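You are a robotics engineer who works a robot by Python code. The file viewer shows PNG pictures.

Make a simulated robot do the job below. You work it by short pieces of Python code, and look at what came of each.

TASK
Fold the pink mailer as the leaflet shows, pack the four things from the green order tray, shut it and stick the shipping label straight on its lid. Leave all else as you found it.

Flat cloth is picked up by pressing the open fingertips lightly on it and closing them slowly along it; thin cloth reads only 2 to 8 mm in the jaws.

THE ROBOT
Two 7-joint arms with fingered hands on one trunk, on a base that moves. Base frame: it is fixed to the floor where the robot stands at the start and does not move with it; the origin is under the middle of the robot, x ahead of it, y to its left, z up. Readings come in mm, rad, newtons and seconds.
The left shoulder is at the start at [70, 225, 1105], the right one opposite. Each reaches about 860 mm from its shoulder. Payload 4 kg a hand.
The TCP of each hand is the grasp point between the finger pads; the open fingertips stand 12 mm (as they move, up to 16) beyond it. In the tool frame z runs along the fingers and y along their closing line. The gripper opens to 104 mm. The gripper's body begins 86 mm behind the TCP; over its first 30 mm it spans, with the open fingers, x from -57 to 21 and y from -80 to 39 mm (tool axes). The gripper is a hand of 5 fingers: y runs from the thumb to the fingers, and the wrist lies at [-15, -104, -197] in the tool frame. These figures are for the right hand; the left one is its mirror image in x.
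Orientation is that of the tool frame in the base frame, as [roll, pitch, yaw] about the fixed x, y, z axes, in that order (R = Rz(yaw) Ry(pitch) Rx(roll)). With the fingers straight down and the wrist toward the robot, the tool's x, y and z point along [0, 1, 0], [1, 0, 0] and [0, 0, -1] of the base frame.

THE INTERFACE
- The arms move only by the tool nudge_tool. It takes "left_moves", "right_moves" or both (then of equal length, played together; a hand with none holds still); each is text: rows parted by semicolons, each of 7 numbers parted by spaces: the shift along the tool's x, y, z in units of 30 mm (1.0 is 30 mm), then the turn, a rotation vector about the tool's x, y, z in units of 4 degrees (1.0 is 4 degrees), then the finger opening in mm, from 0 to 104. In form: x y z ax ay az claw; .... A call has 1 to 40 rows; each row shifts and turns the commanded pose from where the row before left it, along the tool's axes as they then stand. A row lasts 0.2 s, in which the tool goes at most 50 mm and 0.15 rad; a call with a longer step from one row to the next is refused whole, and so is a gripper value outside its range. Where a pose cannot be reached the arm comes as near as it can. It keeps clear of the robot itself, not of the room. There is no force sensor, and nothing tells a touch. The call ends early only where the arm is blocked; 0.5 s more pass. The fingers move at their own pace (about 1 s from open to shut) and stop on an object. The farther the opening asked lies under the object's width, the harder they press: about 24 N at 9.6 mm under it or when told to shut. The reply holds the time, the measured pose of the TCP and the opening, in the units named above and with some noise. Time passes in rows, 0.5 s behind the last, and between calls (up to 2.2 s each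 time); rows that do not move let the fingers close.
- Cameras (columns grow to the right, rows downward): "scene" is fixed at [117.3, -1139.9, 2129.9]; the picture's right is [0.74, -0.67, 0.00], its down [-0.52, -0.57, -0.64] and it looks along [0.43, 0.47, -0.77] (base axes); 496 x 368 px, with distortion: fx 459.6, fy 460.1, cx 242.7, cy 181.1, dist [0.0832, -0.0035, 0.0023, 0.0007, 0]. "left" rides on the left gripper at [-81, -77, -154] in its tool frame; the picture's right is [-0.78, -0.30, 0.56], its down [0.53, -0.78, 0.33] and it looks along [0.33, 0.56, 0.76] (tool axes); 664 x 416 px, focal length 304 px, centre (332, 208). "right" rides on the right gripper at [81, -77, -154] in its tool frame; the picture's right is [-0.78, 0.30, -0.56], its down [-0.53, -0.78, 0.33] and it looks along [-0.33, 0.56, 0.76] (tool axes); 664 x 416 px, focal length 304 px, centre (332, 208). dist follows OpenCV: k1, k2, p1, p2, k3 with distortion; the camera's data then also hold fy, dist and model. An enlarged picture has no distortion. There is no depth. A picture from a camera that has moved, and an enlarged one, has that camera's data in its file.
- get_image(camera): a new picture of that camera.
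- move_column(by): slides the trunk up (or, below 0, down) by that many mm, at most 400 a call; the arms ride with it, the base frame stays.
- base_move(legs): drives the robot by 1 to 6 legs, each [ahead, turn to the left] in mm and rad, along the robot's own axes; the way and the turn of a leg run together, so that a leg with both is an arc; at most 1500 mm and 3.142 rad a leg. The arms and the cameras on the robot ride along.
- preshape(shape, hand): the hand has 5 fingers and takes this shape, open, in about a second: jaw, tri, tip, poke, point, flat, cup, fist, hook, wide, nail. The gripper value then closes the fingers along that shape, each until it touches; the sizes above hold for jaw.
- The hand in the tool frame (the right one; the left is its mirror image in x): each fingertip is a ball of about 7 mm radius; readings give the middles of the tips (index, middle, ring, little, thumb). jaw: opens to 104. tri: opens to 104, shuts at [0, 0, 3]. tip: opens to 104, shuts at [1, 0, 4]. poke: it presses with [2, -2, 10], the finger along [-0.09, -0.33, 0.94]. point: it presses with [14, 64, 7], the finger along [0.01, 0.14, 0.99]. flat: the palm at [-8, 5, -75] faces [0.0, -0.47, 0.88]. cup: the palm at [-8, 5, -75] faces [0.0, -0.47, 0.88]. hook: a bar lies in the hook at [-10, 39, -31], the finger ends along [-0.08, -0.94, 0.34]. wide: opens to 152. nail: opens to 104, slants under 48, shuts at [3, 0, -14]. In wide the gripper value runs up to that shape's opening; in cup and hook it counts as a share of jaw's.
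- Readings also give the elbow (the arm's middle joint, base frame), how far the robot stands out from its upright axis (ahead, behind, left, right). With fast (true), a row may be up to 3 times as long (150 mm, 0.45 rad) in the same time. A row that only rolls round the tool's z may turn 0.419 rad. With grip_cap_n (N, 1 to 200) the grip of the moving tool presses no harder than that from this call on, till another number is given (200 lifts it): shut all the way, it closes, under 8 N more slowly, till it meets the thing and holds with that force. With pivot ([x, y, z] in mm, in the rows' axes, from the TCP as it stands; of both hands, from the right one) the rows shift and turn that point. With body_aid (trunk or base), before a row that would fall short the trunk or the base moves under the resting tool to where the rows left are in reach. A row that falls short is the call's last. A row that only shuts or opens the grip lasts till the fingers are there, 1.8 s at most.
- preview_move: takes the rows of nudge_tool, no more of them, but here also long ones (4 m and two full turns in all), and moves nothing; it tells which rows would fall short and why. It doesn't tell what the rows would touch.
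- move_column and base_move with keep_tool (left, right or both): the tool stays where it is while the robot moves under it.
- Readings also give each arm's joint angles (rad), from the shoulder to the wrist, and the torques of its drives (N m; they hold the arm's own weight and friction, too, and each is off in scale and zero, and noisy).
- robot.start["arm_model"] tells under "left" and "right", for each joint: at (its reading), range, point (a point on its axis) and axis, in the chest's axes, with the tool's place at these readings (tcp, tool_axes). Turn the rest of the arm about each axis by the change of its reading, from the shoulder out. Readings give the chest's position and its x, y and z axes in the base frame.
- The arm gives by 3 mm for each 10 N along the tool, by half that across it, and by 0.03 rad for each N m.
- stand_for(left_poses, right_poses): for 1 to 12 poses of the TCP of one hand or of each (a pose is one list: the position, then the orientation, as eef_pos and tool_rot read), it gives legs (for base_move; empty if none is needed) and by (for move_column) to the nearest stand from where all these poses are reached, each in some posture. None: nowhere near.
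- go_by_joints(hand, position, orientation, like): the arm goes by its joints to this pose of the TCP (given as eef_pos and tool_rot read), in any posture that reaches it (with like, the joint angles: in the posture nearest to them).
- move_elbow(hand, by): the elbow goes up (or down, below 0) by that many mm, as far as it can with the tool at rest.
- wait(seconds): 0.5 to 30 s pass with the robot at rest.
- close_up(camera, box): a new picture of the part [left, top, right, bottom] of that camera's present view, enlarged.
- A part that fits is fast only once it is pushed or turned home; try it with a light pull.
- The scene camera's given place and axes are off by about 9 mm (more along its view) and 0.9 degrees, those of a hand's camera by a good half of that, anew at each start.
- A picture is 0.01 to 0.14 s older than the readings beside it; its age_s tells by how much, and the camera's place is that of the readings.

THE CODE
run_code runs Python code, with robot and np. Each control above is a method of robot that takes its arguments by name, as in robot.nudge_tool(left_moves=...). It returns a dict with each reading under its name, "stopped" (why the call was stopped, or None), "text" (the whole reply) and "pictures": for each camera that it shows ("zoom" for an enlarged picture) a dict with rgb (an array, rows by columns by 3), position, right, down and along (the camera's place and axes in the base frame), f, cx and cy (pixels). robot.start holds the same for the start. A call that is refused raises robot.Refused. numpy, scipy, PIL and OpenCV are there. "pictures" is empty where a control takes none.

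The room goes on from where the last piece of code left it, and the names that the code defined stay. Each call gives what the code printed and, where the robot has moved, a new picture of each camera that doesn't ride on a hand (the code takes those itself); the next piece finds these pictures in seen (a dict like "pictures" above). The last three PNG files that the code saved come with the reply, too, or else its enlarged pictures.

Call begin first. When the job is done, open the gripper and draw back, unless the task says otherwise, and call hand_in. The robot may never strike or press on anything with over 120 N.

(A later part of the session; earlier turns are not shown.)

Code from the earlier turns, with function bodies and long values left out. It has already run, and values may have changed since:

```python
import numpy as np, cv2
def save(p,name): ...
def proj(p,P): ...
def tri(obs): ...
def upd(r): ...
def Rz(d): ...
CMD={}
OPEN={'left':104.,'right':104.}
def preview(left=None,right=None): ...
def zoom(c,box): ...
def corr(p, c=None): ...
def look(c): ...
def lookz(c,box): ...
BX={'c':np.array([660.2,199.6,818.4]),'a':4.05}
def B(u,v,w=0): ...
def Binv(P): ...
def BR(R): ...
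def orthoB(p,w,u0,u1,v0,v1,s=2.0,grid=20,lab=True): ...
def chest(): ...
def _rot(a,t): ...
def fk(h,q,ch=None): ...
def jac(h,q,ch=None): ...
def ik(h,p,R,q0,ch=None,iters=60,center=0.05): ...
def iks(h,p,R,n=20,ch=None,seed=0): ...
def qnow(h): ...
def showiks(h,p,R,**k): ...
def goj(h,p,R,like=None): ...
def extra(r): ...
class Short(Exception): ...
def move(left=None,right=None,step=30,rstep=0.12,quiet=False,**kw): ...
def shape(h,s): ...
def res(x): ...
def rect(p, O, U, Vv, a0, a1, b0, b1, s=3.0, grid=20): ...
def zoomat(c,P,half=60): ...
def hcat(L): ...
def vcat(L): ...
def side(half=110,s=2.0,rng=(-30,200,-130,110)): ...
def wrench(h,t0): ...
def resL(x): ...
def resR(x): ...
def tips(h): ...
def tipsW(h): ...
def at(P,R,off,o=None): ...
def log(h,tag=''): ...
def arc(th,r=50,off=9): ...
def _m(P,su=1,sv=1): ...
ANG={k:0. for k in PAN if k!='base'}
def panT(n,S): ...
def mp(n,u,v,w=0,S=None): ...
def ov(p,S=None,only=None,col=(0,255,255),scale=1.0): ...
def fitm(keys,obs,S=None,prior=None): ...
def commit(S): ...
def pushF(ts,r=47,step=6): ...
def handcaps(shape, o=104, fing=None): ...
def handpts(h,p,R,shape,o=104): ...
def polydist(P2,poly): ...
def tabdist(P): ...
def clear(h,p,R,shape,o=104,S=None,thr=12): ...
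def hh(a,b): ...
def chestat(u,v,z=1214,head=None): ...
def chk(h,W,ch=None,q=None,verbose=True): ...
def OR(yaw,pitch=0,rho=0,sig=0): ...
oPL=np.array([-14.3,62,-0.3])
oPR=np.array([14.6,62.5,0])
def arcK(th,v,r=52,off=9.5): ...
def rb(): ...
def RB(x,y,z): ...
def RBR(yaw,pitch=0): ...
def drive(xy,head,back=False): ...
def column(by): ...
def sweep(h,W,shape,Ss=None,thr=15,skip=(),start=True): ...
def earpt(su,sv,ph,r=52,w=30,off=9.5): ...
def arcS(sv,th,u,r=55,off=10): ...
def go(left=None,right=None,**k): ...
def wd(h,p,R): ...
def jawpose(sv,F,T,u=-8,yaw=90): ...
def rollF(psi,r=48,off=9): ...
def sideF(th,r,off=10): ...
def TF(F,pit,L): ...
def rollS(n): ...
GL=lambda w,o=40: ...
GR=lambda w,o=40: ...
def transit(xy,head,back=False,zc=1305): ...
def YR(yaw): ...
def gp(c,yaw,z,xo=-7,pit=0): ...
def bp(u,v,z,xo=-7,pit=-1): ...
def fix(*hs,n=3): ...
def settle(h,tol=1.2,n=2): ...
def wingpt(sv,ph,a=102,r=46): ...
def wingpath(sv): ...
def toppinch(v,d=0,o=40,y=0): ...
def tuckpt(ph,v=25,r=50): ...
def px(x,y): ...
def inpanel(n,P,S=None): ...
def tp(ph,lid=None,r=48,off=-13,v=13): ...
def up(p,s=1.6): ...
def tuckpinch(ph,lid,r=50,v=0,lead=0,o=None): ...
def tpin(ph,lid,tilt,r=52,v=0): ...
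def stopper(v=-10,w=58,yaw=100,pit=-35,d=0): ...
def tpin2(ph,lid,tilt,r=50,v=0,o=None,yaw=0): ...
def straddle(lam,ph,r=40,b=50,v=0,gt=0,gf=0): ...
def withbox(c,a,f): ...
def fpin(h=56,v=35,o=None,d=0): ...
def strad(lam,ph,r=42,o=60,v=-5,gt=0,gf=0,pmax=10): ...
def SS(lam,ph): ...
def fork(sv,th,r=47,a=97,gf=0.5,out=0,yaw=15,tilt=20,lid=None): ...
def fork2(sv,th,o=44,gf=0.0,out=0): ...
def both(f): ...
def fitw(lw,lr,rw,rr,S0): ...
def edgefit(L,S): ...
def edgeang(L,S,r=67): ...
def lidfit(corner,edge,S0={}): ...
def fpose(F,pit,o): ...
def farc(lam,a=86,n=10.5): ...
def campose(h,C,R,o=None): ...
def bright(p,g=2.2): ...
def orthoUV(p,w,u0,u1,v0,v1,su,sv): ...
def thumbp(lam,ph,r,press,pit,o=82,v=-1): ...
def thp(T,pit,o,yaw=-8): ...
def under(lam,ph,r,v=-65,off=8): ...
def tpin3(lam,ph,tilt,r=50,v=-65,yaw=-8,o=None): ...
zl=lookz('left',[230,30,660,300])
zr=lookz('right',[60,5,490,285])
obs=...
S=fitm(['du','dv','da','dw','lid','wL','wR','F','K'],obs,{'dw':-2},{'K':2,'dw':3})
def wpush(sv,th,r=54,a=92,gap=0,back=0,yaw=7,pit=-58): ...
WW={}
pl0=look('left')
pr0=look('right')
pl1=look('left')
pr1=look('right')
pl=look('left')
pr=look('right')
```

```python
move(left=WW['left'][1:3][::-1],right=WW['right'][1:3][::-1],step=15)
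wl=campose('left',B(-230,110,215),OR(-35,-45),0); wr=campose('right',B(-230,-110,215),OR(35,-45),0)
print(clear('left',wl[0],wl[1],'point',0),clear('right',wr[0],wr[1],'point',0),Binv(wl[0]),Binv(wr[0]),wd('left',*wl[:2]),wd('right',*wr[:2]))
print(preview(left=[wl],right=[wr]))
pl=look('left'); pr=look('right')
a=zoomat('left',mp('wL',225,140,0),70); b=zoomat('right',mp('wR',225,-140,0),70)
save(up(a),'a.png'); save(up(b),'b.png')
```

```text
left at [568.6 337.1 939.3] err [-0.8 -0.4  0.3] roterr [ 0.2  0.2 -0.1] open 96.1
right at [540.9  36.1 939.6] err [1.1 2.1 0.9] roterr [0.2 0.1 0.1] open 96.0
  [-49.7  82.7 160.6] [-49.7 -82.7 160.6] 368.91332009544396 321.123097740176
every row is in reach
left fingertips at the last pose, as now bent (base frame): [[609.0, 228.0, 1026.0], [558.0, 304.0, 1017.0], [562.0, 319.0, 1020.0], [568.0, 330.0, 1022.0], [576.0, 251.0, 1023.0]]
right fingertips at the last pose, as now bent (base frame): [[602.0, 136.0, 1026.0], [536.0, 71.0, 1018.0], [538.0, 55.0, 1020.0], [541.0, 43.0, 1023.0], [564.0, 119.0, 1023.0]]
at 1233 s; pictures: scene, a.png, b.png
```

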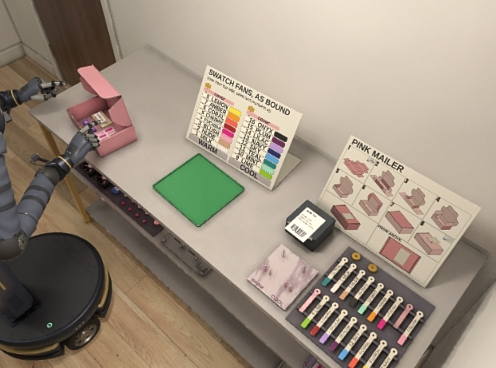

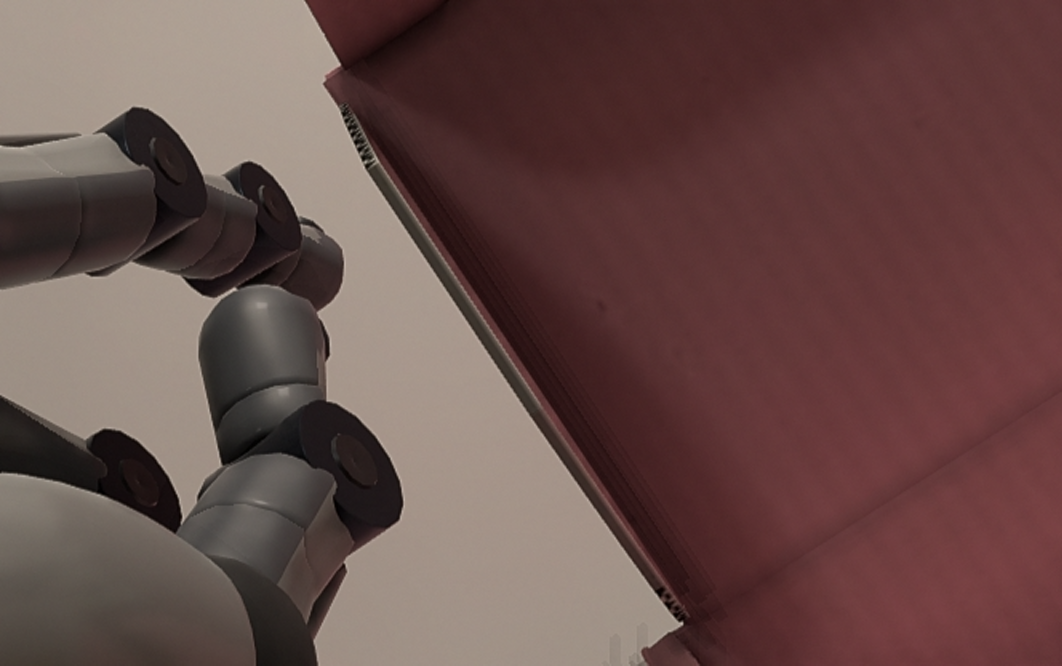

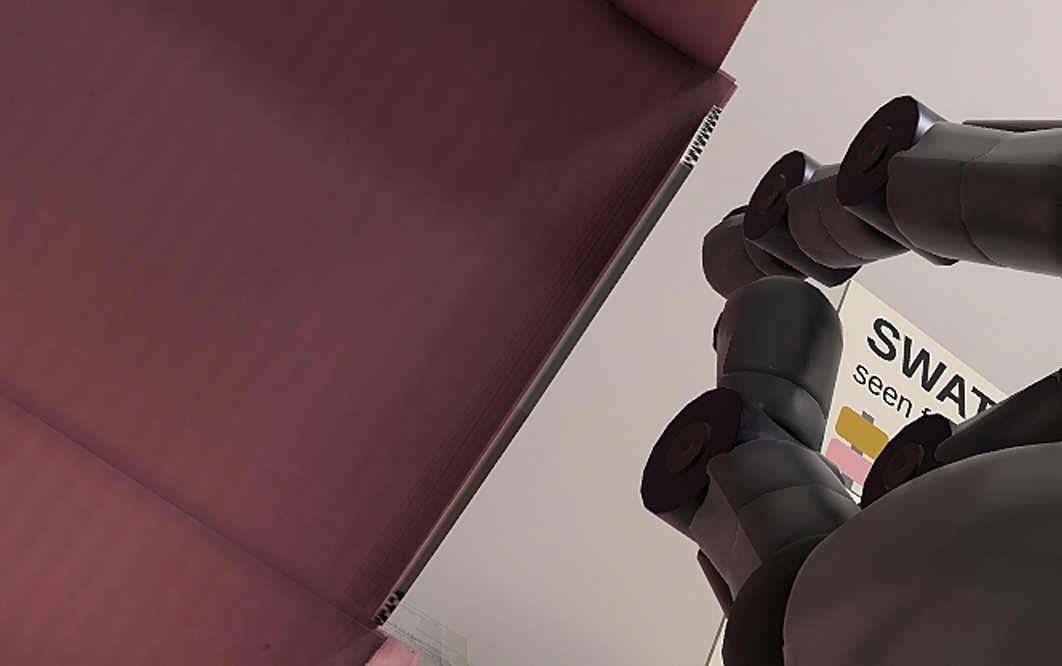

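```python
print(Binv(a['position']),Binv(b['position']))
def wingang(p,n,sv,root,tip):
    r0,r1=[np.array(px(*q)) for q in root]; d=(r1-r0)/np.linalg.norm(r1-r0); nn=np.array([-d[1],d[0]])
    ob=np.mean([(np.array(px(*q))-r0)@nn for q in tip])
    def f(th):
        S={n:th}; m0,m1=proj(p,[mp(n,293,sv*110.5,-3,S),mp(n,152,sv*110.5,-3,S)]); dd=(m1-m0)/np.linalg.norm(m1-m0); n2=np.array([-dd[1],dd[0]])
        return np.mean((proj(p,[mp(n,272,sv*173.5,-3,S),mp(n,215,sv*173.5,-3,S)])-m0)@n2)-ob
    from scipy.optimize import brentq
    return brentq(f,70,110)
print(wingang(a,'wL',1,[(341,105),(684,622)],[(368,169),(531,414)]),wingang(b,'wR',-1,[(722,108),(384,627)],[(691,168),(528,418)]))
```

```text
[-260.3  117.1  135.1] [-258.7 -117.   131.6]
86.9696762864991 87.98216663406308
at 1233 s; pictures: none, as the robot has not moved
```

```python
ANG.update(wL=87,wR=88)
def wout(sv,th,gap=0,r=54,a=92):
    n='wL' if sv>0 else 'wR'; return at(mp(n,150+a,sv*(109.5+r),-10.5-gap,{n:th}),OR(-sv*15,-58),oPL if sv>0 else oPR)
go(**both(lambda sv:[wout(sv,87,8)]),step=12); settle('left'); settle('right')
move(**both(lambda sv:[wout(sv,90.5)]),step=2); print([inpanel('lid',tipsW(h)[0]) for h in ('left','right')])
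move(**both(lambda sv:[wout(sv,87,8)]),step=4)
move(left=WW['left'][1:2],right=WW['right'][1:2],step=15)
a=zoomat('left',mp('wL',225,140,0),70); b=zoomat('right',mp('wR',225,-140,0),70)
save(up(a),'a.png'); save(up(b),'b.png')
```

```text
left at [631.4 332.3 928.7] err [1.3 0.6 1. ] roterr [0.2 0.1 0. ] open 96.1
right at [601.7  28.5 927.1] err [ 1.2  0.3 -0.3] roterr [0.2 0.1 0.1] open 96.0
settled left [0.6 0.6 0.7]
settled right [ 1.  -0.1 -0.3]
left at [628.1 320.5 926.7] err [ 0.1 -0.1 -0.9] roterr [0.2 0.1 0. ] open 96.1
right at [601.   40.4 927.5] err [0.5 0.9 0.2] roterr [ 0.2 -0.   0. ] open 96.0
[array([242.2, 118.3,  53.3]), array([ 241.3, -118. ,   53.1])]
left at [630.9 330.7 926.6] err [ 0.8 -1.  -1.1] roterr [0.2 0.1 0. ] open 96.1
right at [601.   27.9 927.3] err [ 0.5 -0.3 -0.1] roterr [ 0.1 -0.1  0.1] open 96.0
left at [568.2 336.8 938.5] err [-1.2 -0.7 -0.5] roterr [0.3 0.1 0. ] open 96.1
right at [540.2  34.4 939.8] err [0.4 0.4 1.1] roterr [ 0.1 -0.1  0.1] open 96.0
at 1242 s; pictures: scene, a.png, b.png
```

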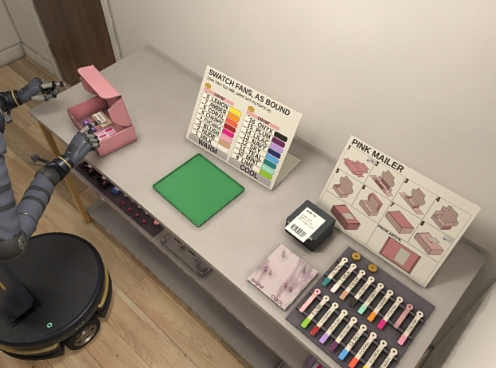

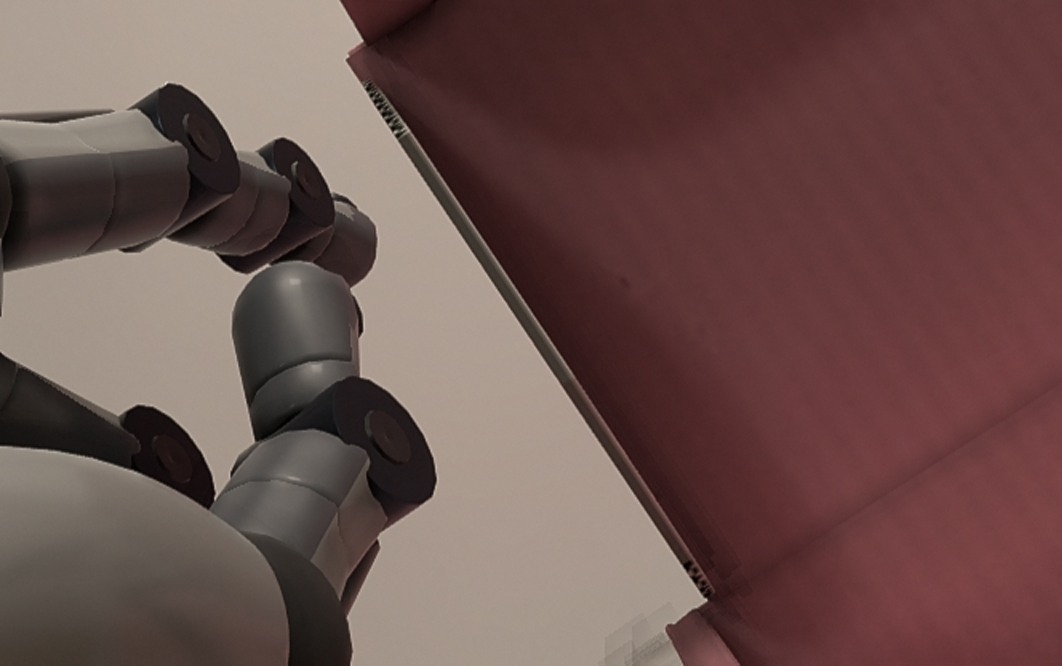

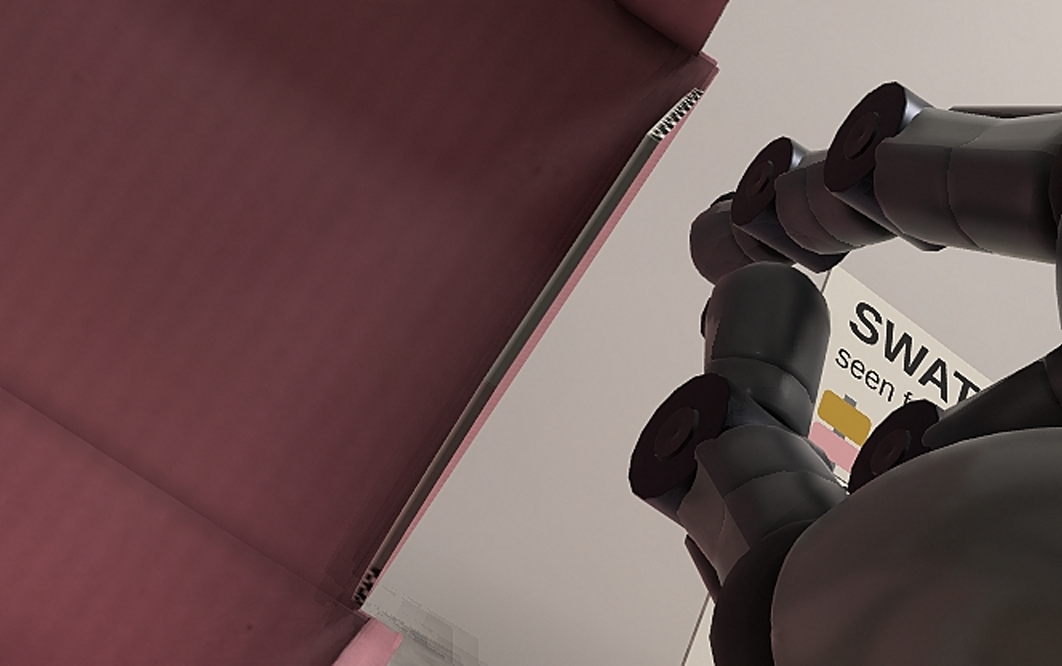

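```python
ANG['wL']=wingang(a,'wL',1,[(363,82),(709,598)],[(398,139),(563,386)]); ANG['wR']=wingang(b,'wR',-1,[(704,91),(360,609)],[(660,140),(494,387)]); print(ANG['wL'],ANG['wR'])
move(left=WW['left'][:1],right=WW['right'][:1],step=20)
shape('left','jaw')
go(left=[(B(-45,215,280),OR(-62,-18),60)],right=[(B(-10,-220,200),OR(60,-25),0)],step=25)
zl=lookz('left',[230,30,660,300]); zr=lookz('right',[60,5,490,285])
save(ov(zl,{'dw':-2},scale=1.6),'a.png'); save(ov(zr,{'dw':-2},scale=1.6),'b.png'); print(qnow('left').round(2).tolist())
```

```text
88.8420637062953 90.6353771125076
left at [599.3 402.1 963.1] err [-0.  -0.1 -0.9] roterr [ 0.1  0.2 -0.2] open 96.1
right at [556.2 -32.9 966.6] err [-0.7  2.3  2.8] roterr [-0.2  0.1  0. ] open 96.0
left jaw 95.0 [[-6.3, 57.0, 2.9], [11.8, 49.8, 4.5], [29.8, 54.4, 2.5], [42.1, 47.5, -14.4], [-2.2, -53.9, 2.3]]
left at [ 601.3  397.6 1101.4] err [-1.8  0.3 -0.3] roterr [-0.1  0.1 -0. ] open 60.9
right at [ 597.1  -37.6 1021.9] err [0.8 1.4 0.2] roterr [0.  0.3 0.1] open 96.0
[0.75, 1.13, -0.72, 1.85, 1.97, -1.02, -0.86]
at 1247 s; pictures: scene, a.png, b.png
```

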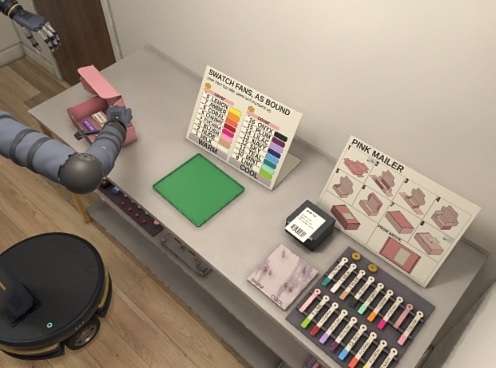

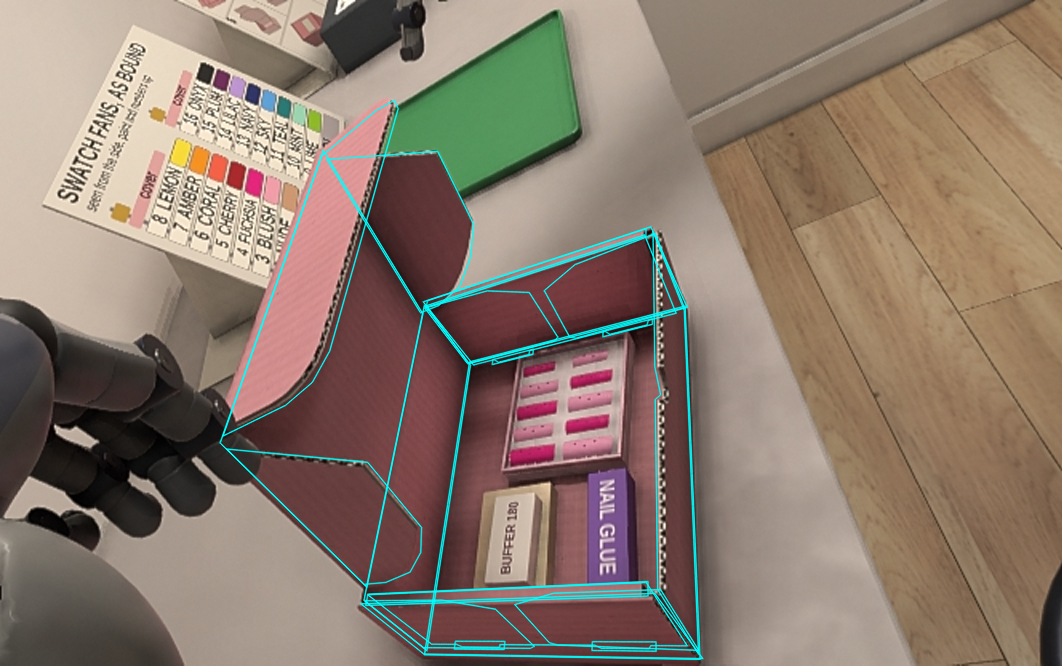

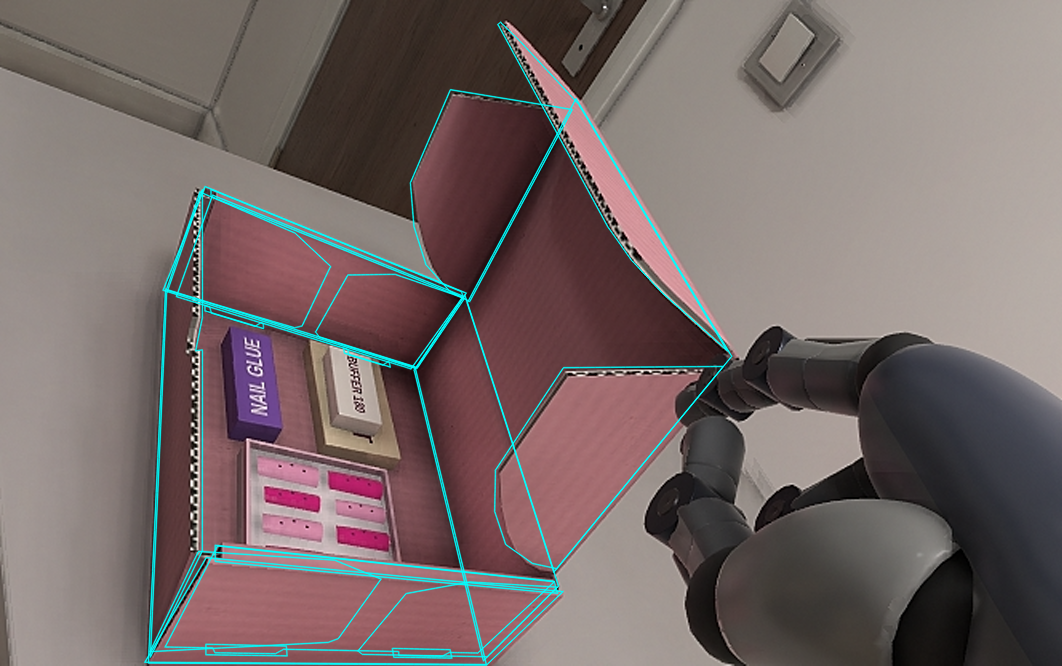

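```python
column(-45); ANG['tuck']=71
WS=[at(B(70,-205,150),OR(72,-25),oPR),at(B(108,-160,95),OR(90,-33),oPR),at(B(104,-90,66),OR(96,-35),oPR),stopper(-8,60,97,-35,12),stopper(-8,60,97,-35,-3)]
go(right=WS[:4],step=22); settle('right'); move(right=WS[4:],step=5); settle('right')
PC=[(5.5,71,42),(12,73,41),(19,76,40),(26,80,39),(34,86,38)]
WC=[strad(a,b,r=r,pmax=10,gf=6) for a,b,r in PC]
w=WC[0]; pre=[(B(-20,120,345),OR(-30,-5),60),(w[0]+np.array([0,0,70]),w[1],60),(w[0]+np.array([0,0,12]),w[1],60)]
print(preview(left=pre+WC+[strad(55,120,r=35,pmax=10,gf=6),strad(73,118,r=35,pmax=10,gf=3)]).split('\n')[0])
go(left=pre,step=25); settle('left')
for w in WC: move(left=[w],step=5,rstep=0.05,quiet=True); log('left')
pl=look('left'); pr=look('right'); S1={**SS(*PC[4][:2]),'dw':-1}
save(ov(pl,S1,scale=1.6),'a.png'); save(ov(pr,S1,scale=1.6),'b.png'); save(lookz('scene',[50,60,150,150]),'c.png')
```

```text
chest [136.5, 138.7, 1270.0]
right at [739.7 112.4 846.8] err [-1.8  1.7  0.9] roterr [ 0.3 -0.   0.1] open 96.0
settled right [-0.2 -0.1  0.3]
right at [726.6 111.2 846. ] err [ 0.  -0.9  0.1] roterr [ 0.4 -0.1 -0.1] open 96.0
settled right [ 0.  -0.9  0. ]
every row is in reach
left at [ 688.1  168.6 1068.1] err [-0.4  0.5 -0.9] roterr [0.3 0.2 0.1] open 60.9
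settled left [ 0.   0.2 -1.1]
 left err [0.7 2.5 0.2] rot [0.3 0.2 0.1] tq [15.82, -1.35, 7.0, 3.74, -0.57, 0.62, 0.08] open 61.1
 left err [0.5 0.7 0.1] rot [0.3 0.2 0.1] tq [16.07, -0.93, 7.16, 4.34, -0.52, 0.35, 0.22] open 59.2
 left err [ 0.7 -0.8 -1.3] rot [0.3 0.2 0.1] tq [15.2, -0.2, 7.28, 4.57, -0.57, 0.22, 0.07] open 60.4
 left err [-0.8  0.8  0.3] rot [0.3 0.2 0.1] tq [14.77, -1.26, 7.42, 3.59, -0.43, 0.41, 0.04] open 59.7
 left err [-0.5  1.8  0.5] rot [0.3 0.3 0.1] tq [14.46, -0.82, 6.84, 4.31, -0.44, 0.17, 0.01] open 60.2
at 1269 s; pictures: scene, a.png, b.png, c.png
```

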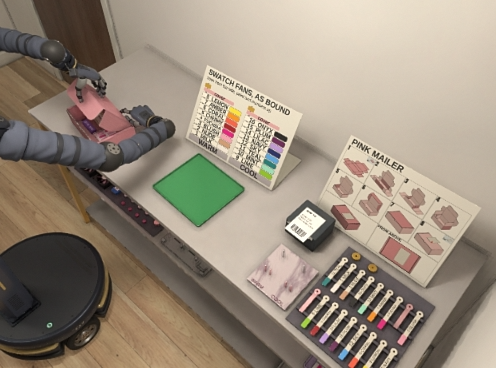

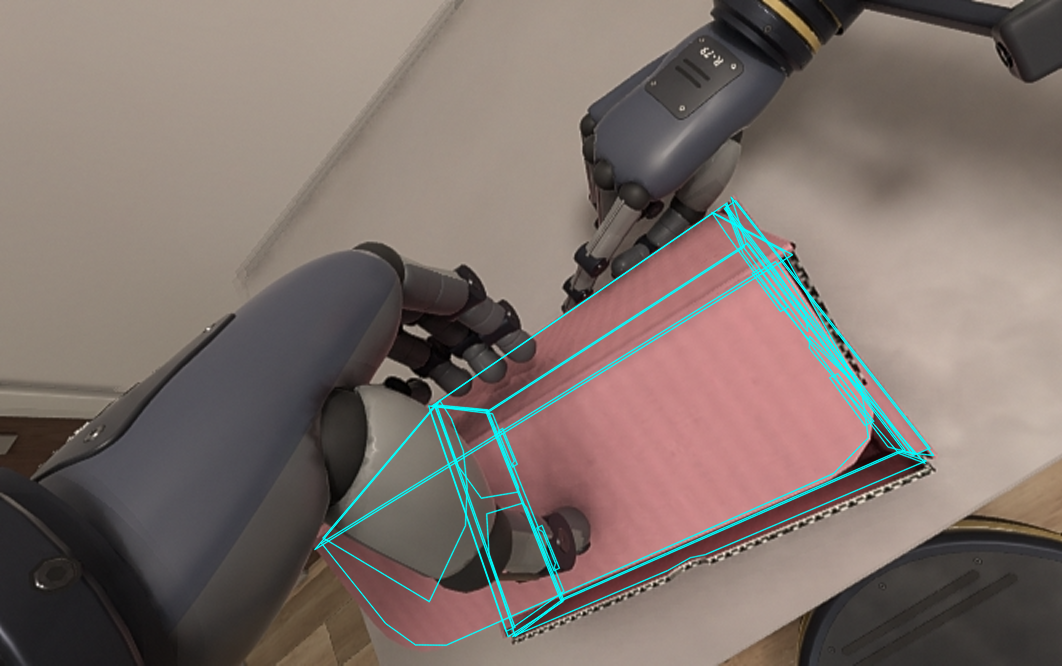

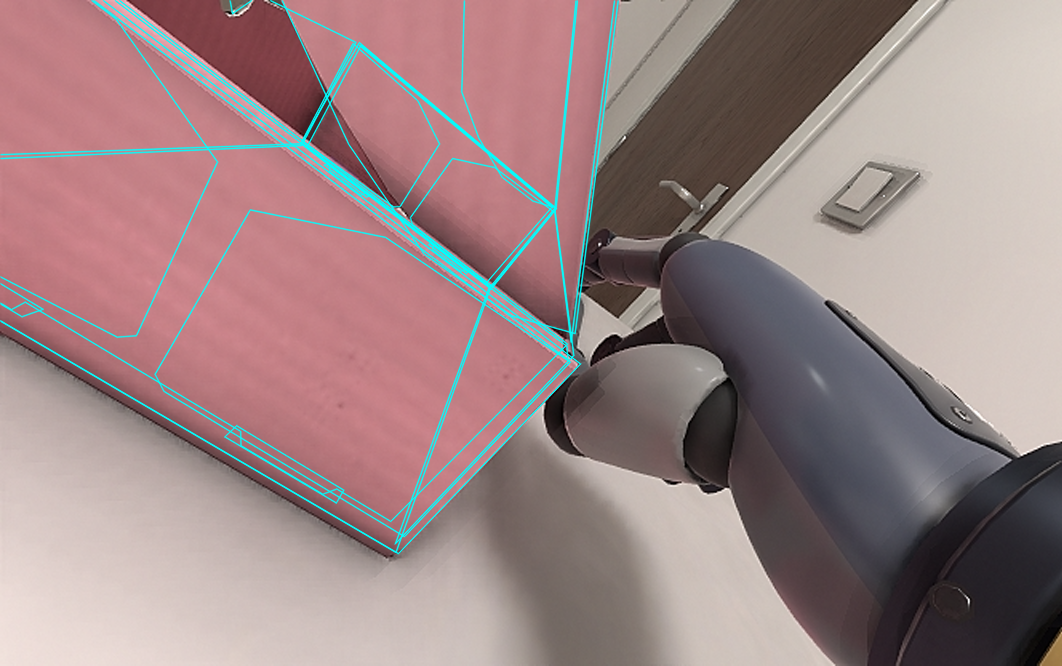

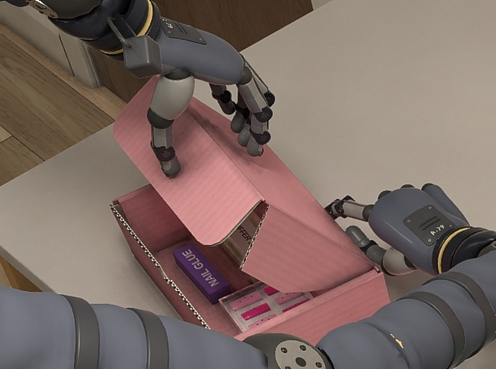

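```python
PC=[(40,93,37.5),(46,102,37),(52,110,36.5),(57,113,36.5)]
for a,b,r in PC: move(left=[strad(a,b,r=r,pmax=10,gf=6)],step=4,rstep=0.04,quiet=True); log('left')
log('right')
pl=look('left'); pr=look('right'); S1={**SS(57,104),'dw':-1,'du':2}
save(ov(pl,S1,scale=1.6),'a.png'); save(up(pl),'b.png'); save(ov(pr,S1,scale=1.6),'c.png')
```

```text
left err [-1.1  0.7  0.3] rot [0.3 0.1 0. ] tq [13.22, -0.66, 6.59, 4.16, -0.77, 0.54, 0.21] open 59.5
 left err [-1.9  0.7  0.7] rot [0.4 0.2 0. ] tq [12.83, 0.01, 6.36, 3.82, -0.91, 0.36, 0.01] open 62.2
 left err [-0.9  0.8  0.3] rot [ 0.4  0.2 -0. ] tq [12.57, -0.55, 6.28, 3.89, -1.16, 0.38, 0.17] open 61.2
 left err [-1.7  2.2  0.2] rot [ 0.3  0.3 -0. ] tq [12.49, -0.12, 6.47, 5.04, -1.17, 0.38, 0.22] open 60.1
 right err [ 0.3 -1.4  0.3] rot [ 0.4  0.  -0. ] tq [12.62, 2.06, 3.6, 3.84, 0.87, -0.87, -0.05] open 0.0
at 1274 s; pictures: scene, a.png, b.png, c.png
```

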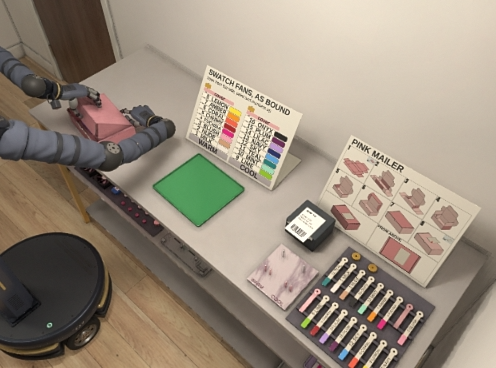

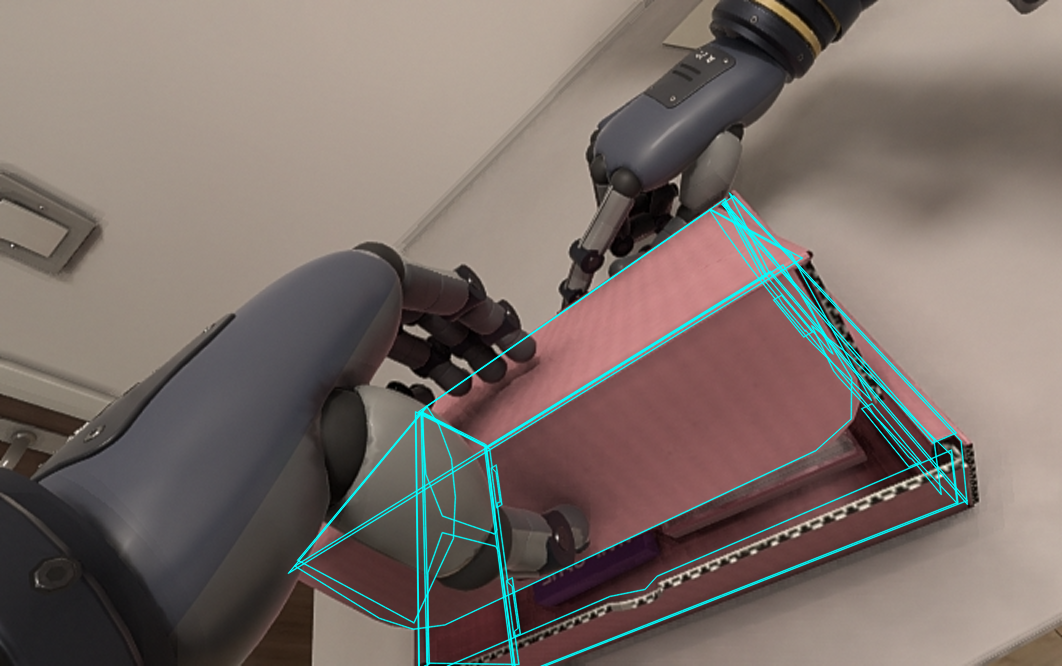

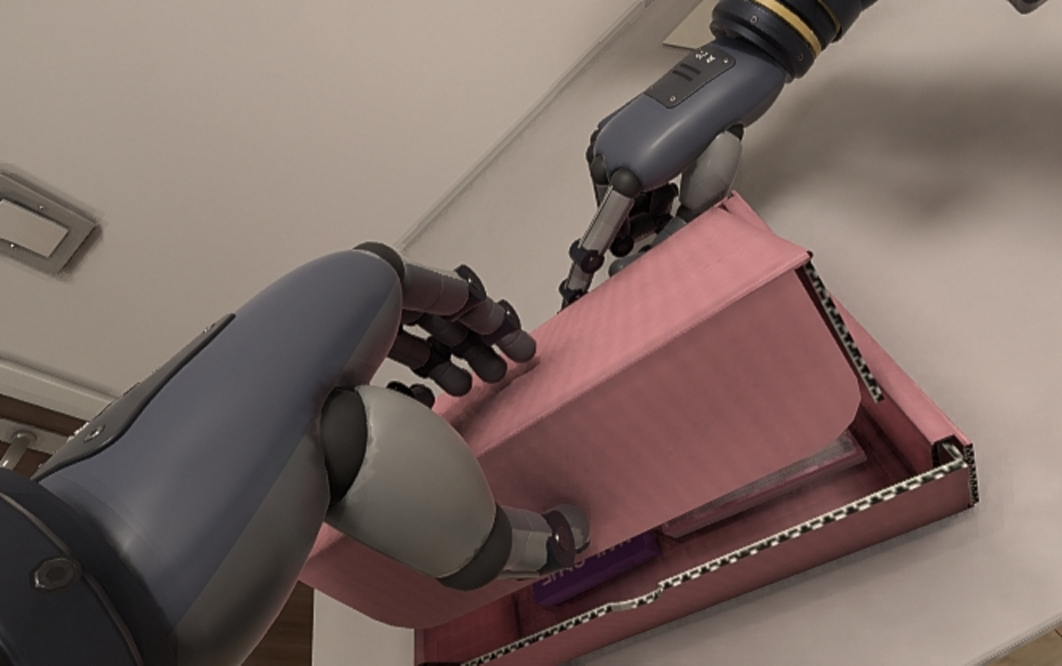

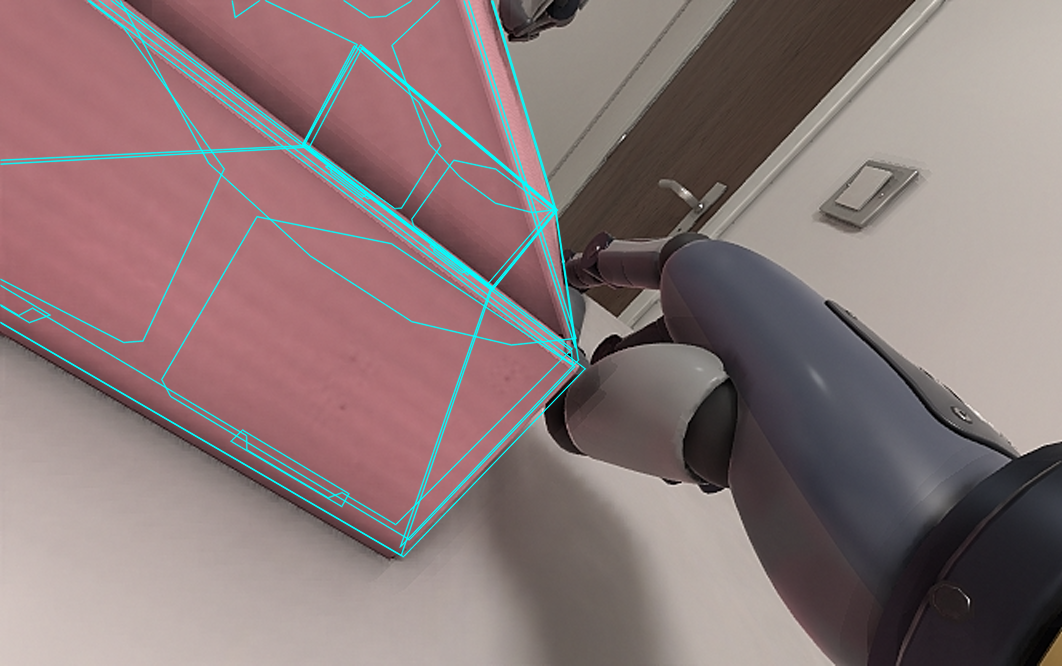

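```python
for a,b,r in [(62,112,36.5),(67,111,36.5),(72,109,36.5)]: move(left=[strad(a,b,r=r,pmax=10,gf=3)],step=3,rstep=0.04,quiet=True); log('left')
save(up(look('left')),'a.png')
p,R=CMD['left']; Fp=p+R@np.array([0,37.5,4]); print(Binv(Fp),Binv(p+R@np.array([0,-37.5,2])),np.degrees(np.arcsin((Rz(-BX['a'])@R)[2,1])),inpanel('lid',Fp,SS(72,100)))
Fq=Fp+np.array([0,0,-3.])
W=[fpose(Fq,-21,65),fpose(Fq,-17,70),fpose(Fq,-13,76),fpose(Fq,-10,82)]
print([Binv(w[0]+w[1]@np.array([0,-w[2]/2-7.5,2])) for w in W])
```

```text
left err [-1.4  0.3 -0.7] rot [ 0.   0.4 -0.3] tq [12.19, 0.13, 5.83, 4.96, -1.18, 0.39, 0.21] open 59.3
 left err [-0.7  2.4  0.4] rot [ 0.3  0.4 -0.2] tq [11.6, -0.09, 5.48, 4.69, -1.26, 0.12, 0.22] open 59.4
 left err [-0.8  2.  -1. ] rot [ 0.4  0.2 -0.2] tq [11.18, -0.17, 5.72, 5.94, -1.34, 0.17, 0.15] open 59.7
[ -4.1  -5.  110.6] [-73.3  -5.   81.6] 24.258470577338667 [239.5  -5.  -12. ]
[array([-79.5,  -5. ,  80.8]), array([-86. ,  -5. ,  84.7]), array([-93.2,  -5. ,  89.1]), array([-100. ,   -5. ,   92.7])]
at 1278 s; pictures: scene, a.png
```

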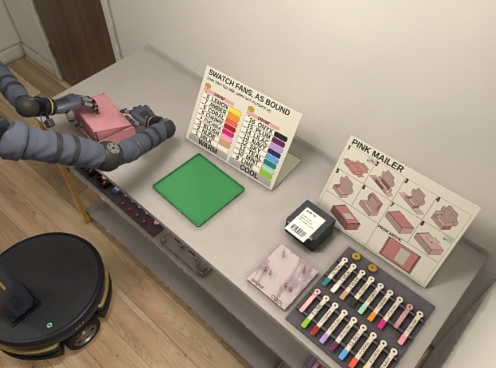

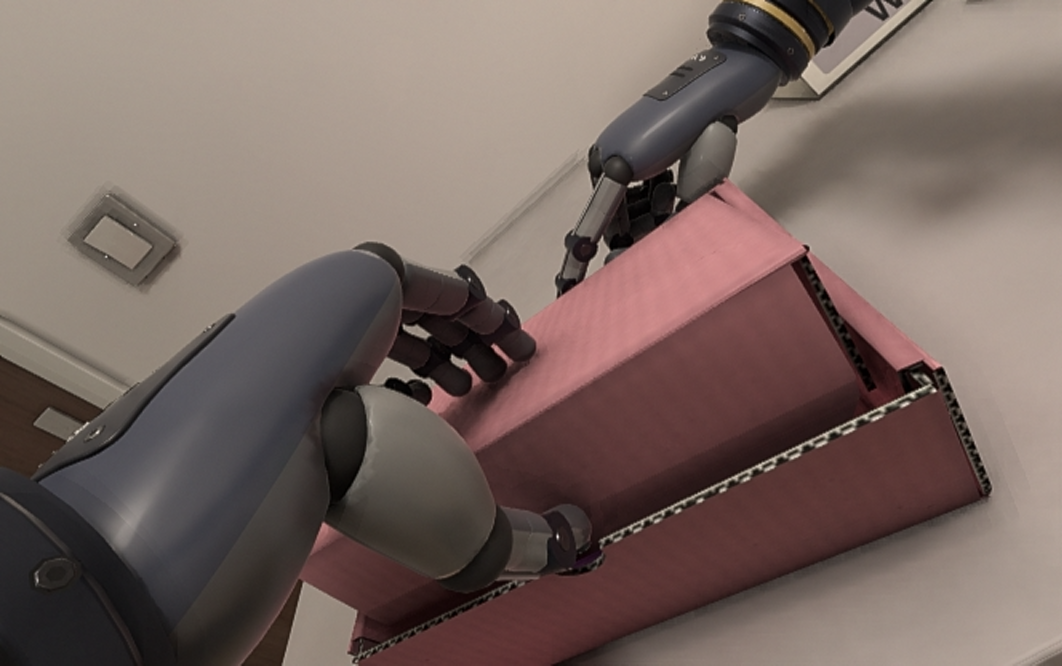

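```python
W=[fpose(Fp+np.array([0,0,-2.]),-20,65),fpose(Fq,-16,70),fpose(Fq,-12,76),fpose(Fq,-8,82)]
go(left=W,step=3,rstep=0.03); log('left')
def farc(lam,a=90,n=10.5): 
    l=np.radians(lam); return B(78-a*np.sin(l)+n*np.cos(l),-5,72.4+a*np.cos(l)+n*np.sin(l))
print(Binv(farc(74)),Binv(Fq))
for l in (78,82,85,88,90,92):
    move(left=[fpose(farc(l),-8,82)],step=2.5,quiet=True); log('left',str(l))
save(up(look('left')),'a.png'); save(lookz('scene',[60,80,130,140]),'c.png'); save(up(look('right')),'b.png')
```

```text
left at [575.2 180.8 926.5] err [ 0.8  1.7 -0. ] roterr [ 0.3 -0.2 -0. ] open 80.9
 left err [ 0.8  1.7 -0. ] rot [ 0.3 -0.2 -0. ] tq [12.09, -1.22, 5.53, 5.45, -0.4, 0.11, -0.02] open 80.9
[ -5.6  -5.  107.3] [ -4.1  -5.  107.6]
78 left err [1.6 1.2 0.4] rot [ 0.3 -0.3 -0.3] tq [10.34, -0.04, 4.83, 5.97, -0.25, 0.13, 0.11] open 83.1
82 left err [0.8 2.  0.7] rot [ 0.3 -0.5 -0. ] tq [9.77, -1.14, 4.67, 6.36, -0.27, 0.33, 0.15] open 80.7
85 left err [0.4 1.8 0.2] rot [ 0.3 -0.4 -0.2] tq [9.86, -0.26, 4.76, 5.37, -0.23, 0.36, 0.13] open 80.6
88 left err [0.5 1.  0.1] rot [ 0.3 -0.3 -0.2] tq [10.23, -1.32, 4.94, 5.22, -0.37, 0.35, 0.03] open 80.2
90 left err [0.4 0.6 1. ] rot [ 0.3 -0.2 -0.3] tq [10.65, -0.21, 5.51, 5.17, -0.62, 0.3, 0.03] open 80.3
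92 left err [-1.   1.3  0.9] rot [ 0.1 -0.4 -0.2] tq [10.27, -1.21, 5.02, 5.52, -0.73, 0.24, 0.18] open 80.5
at 1286 s; pictures: scene, a.png, c.png, b.png
```

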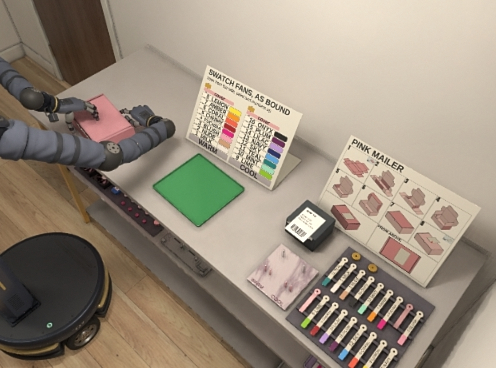

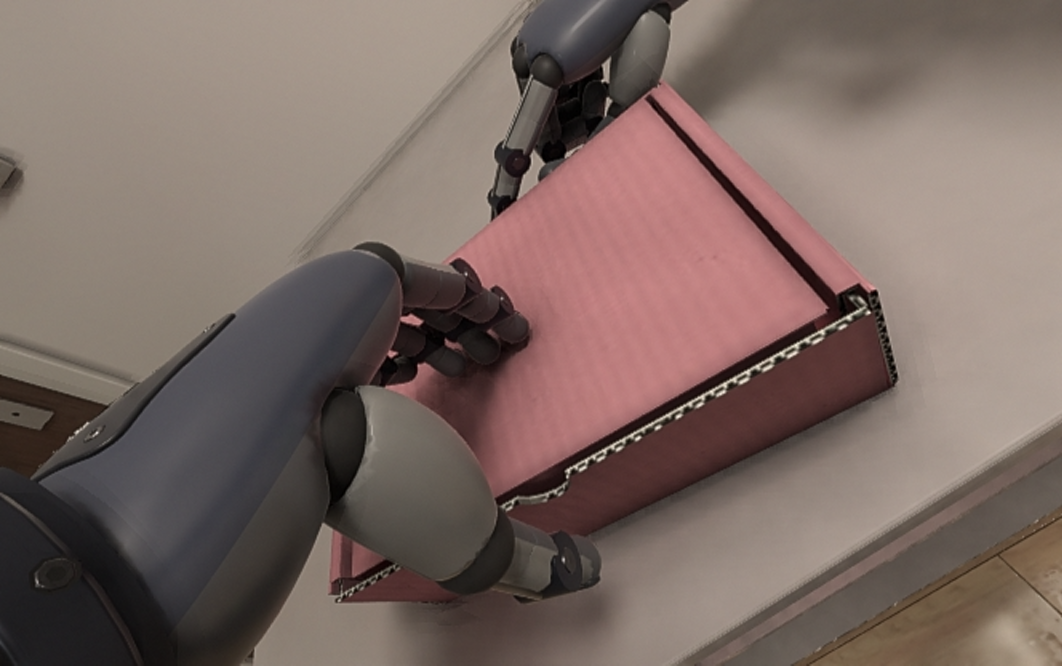

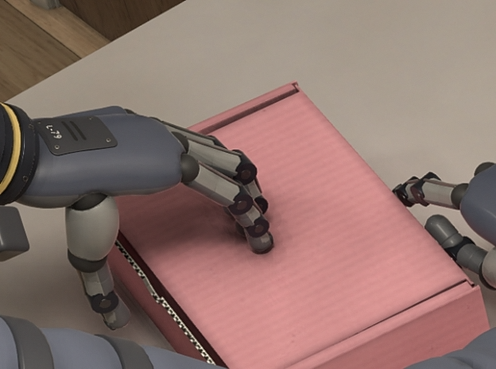

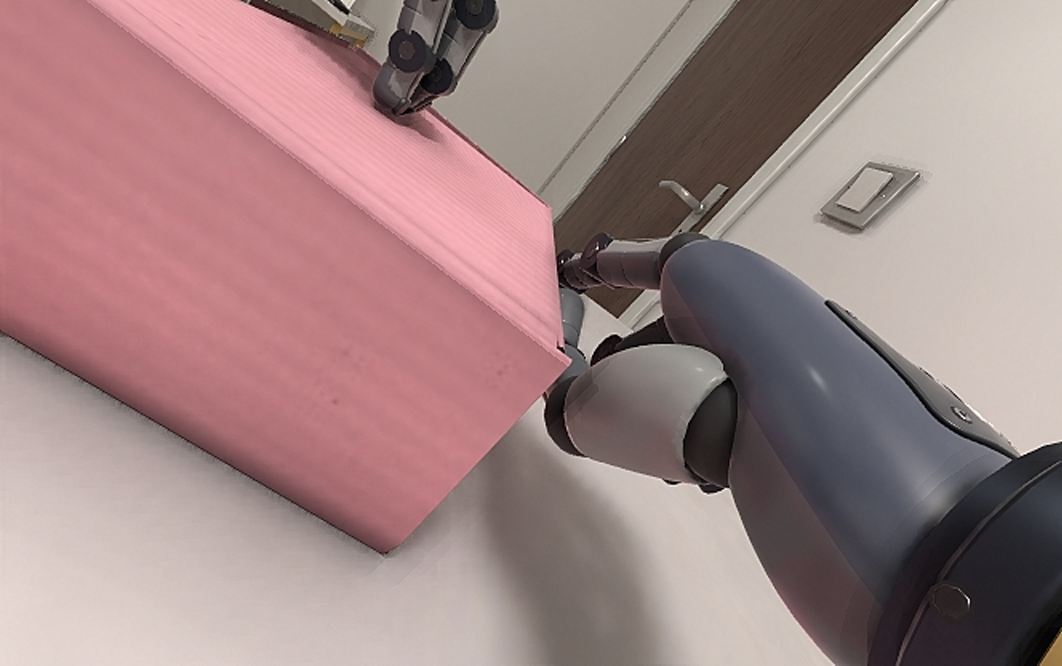

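```python
move(left=[fpose(farc(93),-8,82)],step=2.5,quiet=True); upd(robot.wait(seconds=4)); log('left')
move(left=[fpose(farc(l),-8,82) for l in (90,86,80)],step=3); log('left')
move(left=[(CMD['left'][0]+np.array([0,0,45]),None,82)],step=15)
ANG.update(lid=90,tuck=90)
go(right=[stopper(-8,60,97,-35,8),at(B(98,-70,80),OR(95,-35),oPR),at(B(95,-135,130),OR(88,-33),oPR)],step=20)
go(left=[(B(-30,190,150),OR(-62,-25),44)],right=[(B(-10,-195,130),OR(60,-25),0)],step=25)
zl=lookz('left',[230,30,660,300]); zr=lookz('right',[30,5,460,285])
save(up(zl),'a.png'); save(up(zr),'b.png')
```

```text
left err [-0.2  1.2  0.6] rot [ 0.2 -0.6 -0.2] tq [10.08, 0.15, 4.66, 5.31, -0.31, 0.14, 0.1] open 80.7
left at [570.  180.2 916. ] err [ 0.3  0.7 -1.3] roterr [ 0.2 -0.1 -0.2] open 80.7
 left err [ 0.3  0.7 -1.3] rot [ 0.2 -0.1 -0.2] tq [12.11, -0.03, 6.14, 6.38, -0.78, 0.26, 0.04] open 80.7
left at [570.6 180.9 962.3] err [0.9 1.4 0. ] roterr [ 0.2 -0.1 -0.2] open 80.7
right at [715.8 -18.5 918. ] err [-0.8 -0.1  0.3] roterr [ 0.  -0.1  0. ] open 0.1
left at [614.7 371.8 972.2] err [-1.   0.8  0.5] roterr [ 0.2  0.3 -0. ] open 43.5
right at [599.1 -13.1 952.4] err [0.4 1.  0.7] roterr [ 0.4 -0.1 -0.2] open 0.1
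at 1301 s; pictures: scene, a.png, b.png
```

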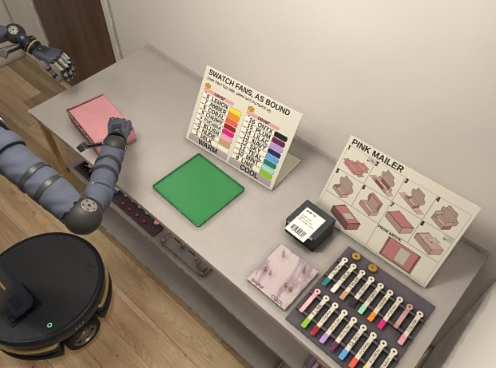

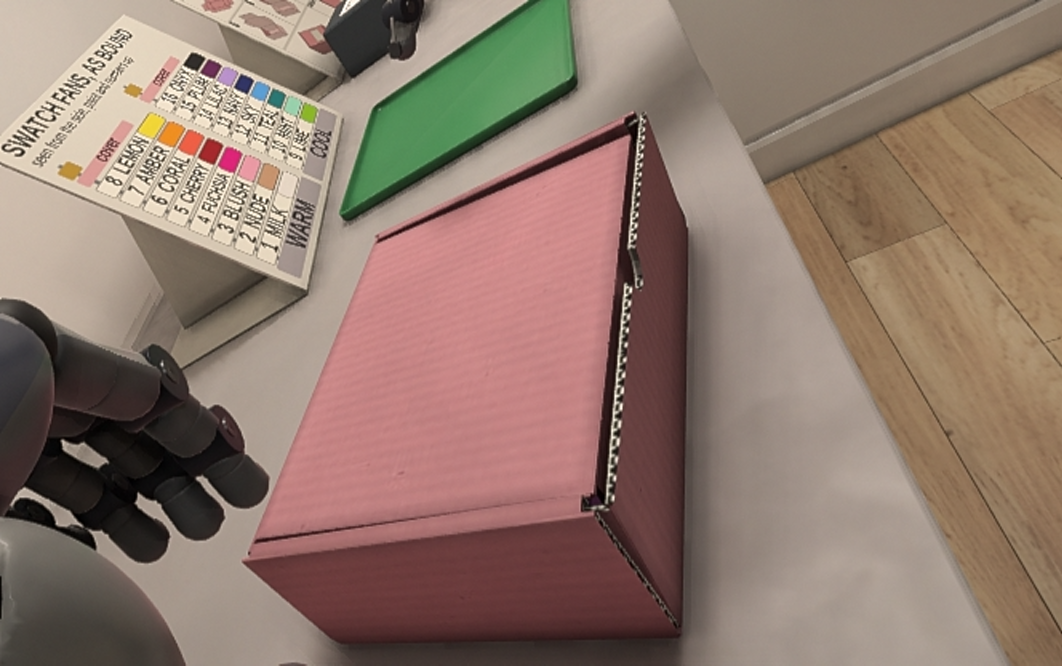

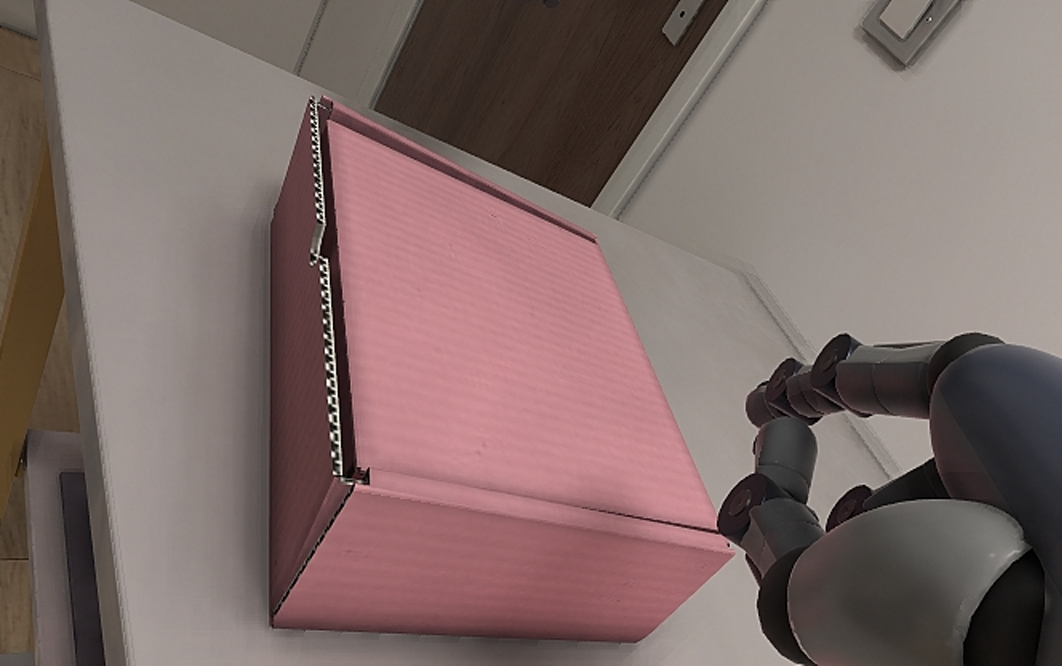

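```python
for n,a,b in [('lid FL',(595,494),(328,121)),('lid FR',(629,133),(357,467)),('lid rear L',(257,540),(596,240))]:
    X,r=tri([(zl,*px(*a)),(zr,*px(*b))]); print(n,Binv(X),r)
obs=[(zl,'lid',(300,110,-3),px(595,494)),(zl,'lid',(300,-110,-3),px(629,133)),(zl,'F',(-149.5,118,-1.5),px(610,504)),(zl,'F',(-149.5,-118,-1.5),px(642,114)),(zl,'oL',(78,196,-3),px(244,561)),(zl,'base',(-78,123,-2),px(680,632)),(zl,'base',(78,123,-2),px(340,643)),
(zr,'lid',(300,110,-3),px(328,121)),(zr,'lid',(300,-110,-3),px(357,467)),(zr,'F',(-149.5,118,-1.5),px(314,97)),(zr,'F',(-149.5,-118,-1.5),px(338,477)),(zr,'oR',(78,-196,-3),px(735,555)),(zr,'base',(-78,-123,-2),px(272,625)),(zr,'base',(78,-123,-2),px(637,641))]
S=fitm(['du','dv','da','dw','lid','F','K'],obs,{'dw':-2},{'K':2,'dw':3}); commit(S); print(BX,ANG)
z=lookz('scene',[372,226,432,280]); save(up(z,2),'a.png')
z2=lookz('scene',[325,198,368,236]); save(up(z2,2),'b.png')
z3=lookz('scene',[408,212,462,262]); save(up(z3,2),'c.png')
```

```text
lid FL [-75.1 110.2  65. ] [0.1, 0.1]
lid FR [ -76.8 -109.4   66.5] [0.6, 0.6]
lid rear L [ 73.2 112.4  70.9] [0.4, 0.4]
{'du': -1.4, 'dv': 0.4, 'da': -0.4, 'dw': -2.2, 'lid': 91.4, 'F': 87.2, 'K': 91.2} res mm [-0.2  0.1  0.9  1.  -0.   0.2  0.7 -0.6 -1.  -0.6  1.9  2.9 -0.1  0.5  0.4 -1.1  0.7  0.4  0.5 -0.6  0.8 -0.4  2.7 -0.5 -1.4  2.2  1.7  1.6]
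{'c': array([626. , 179.5, 821.7]), 'a': -5.8999999999999995} {'F': 87.2, 'K': 91.2, 'lid': 91.4, 'tuck': 90, 'eFL': 91.0, 'eKL': 90.0, 'wL': 88.8420637062953, 'oL': 90.0, 'sL': 90.0, 'iL': 90.0, 'eFR': 94.0, 'eKR': 90.0, 'wR': 90.6353771125076, 'oR': 89.0, 'sR': 90.0, 'iR': 90.0}
at 1301 s; pictures: a.png, b.png, c.png
```

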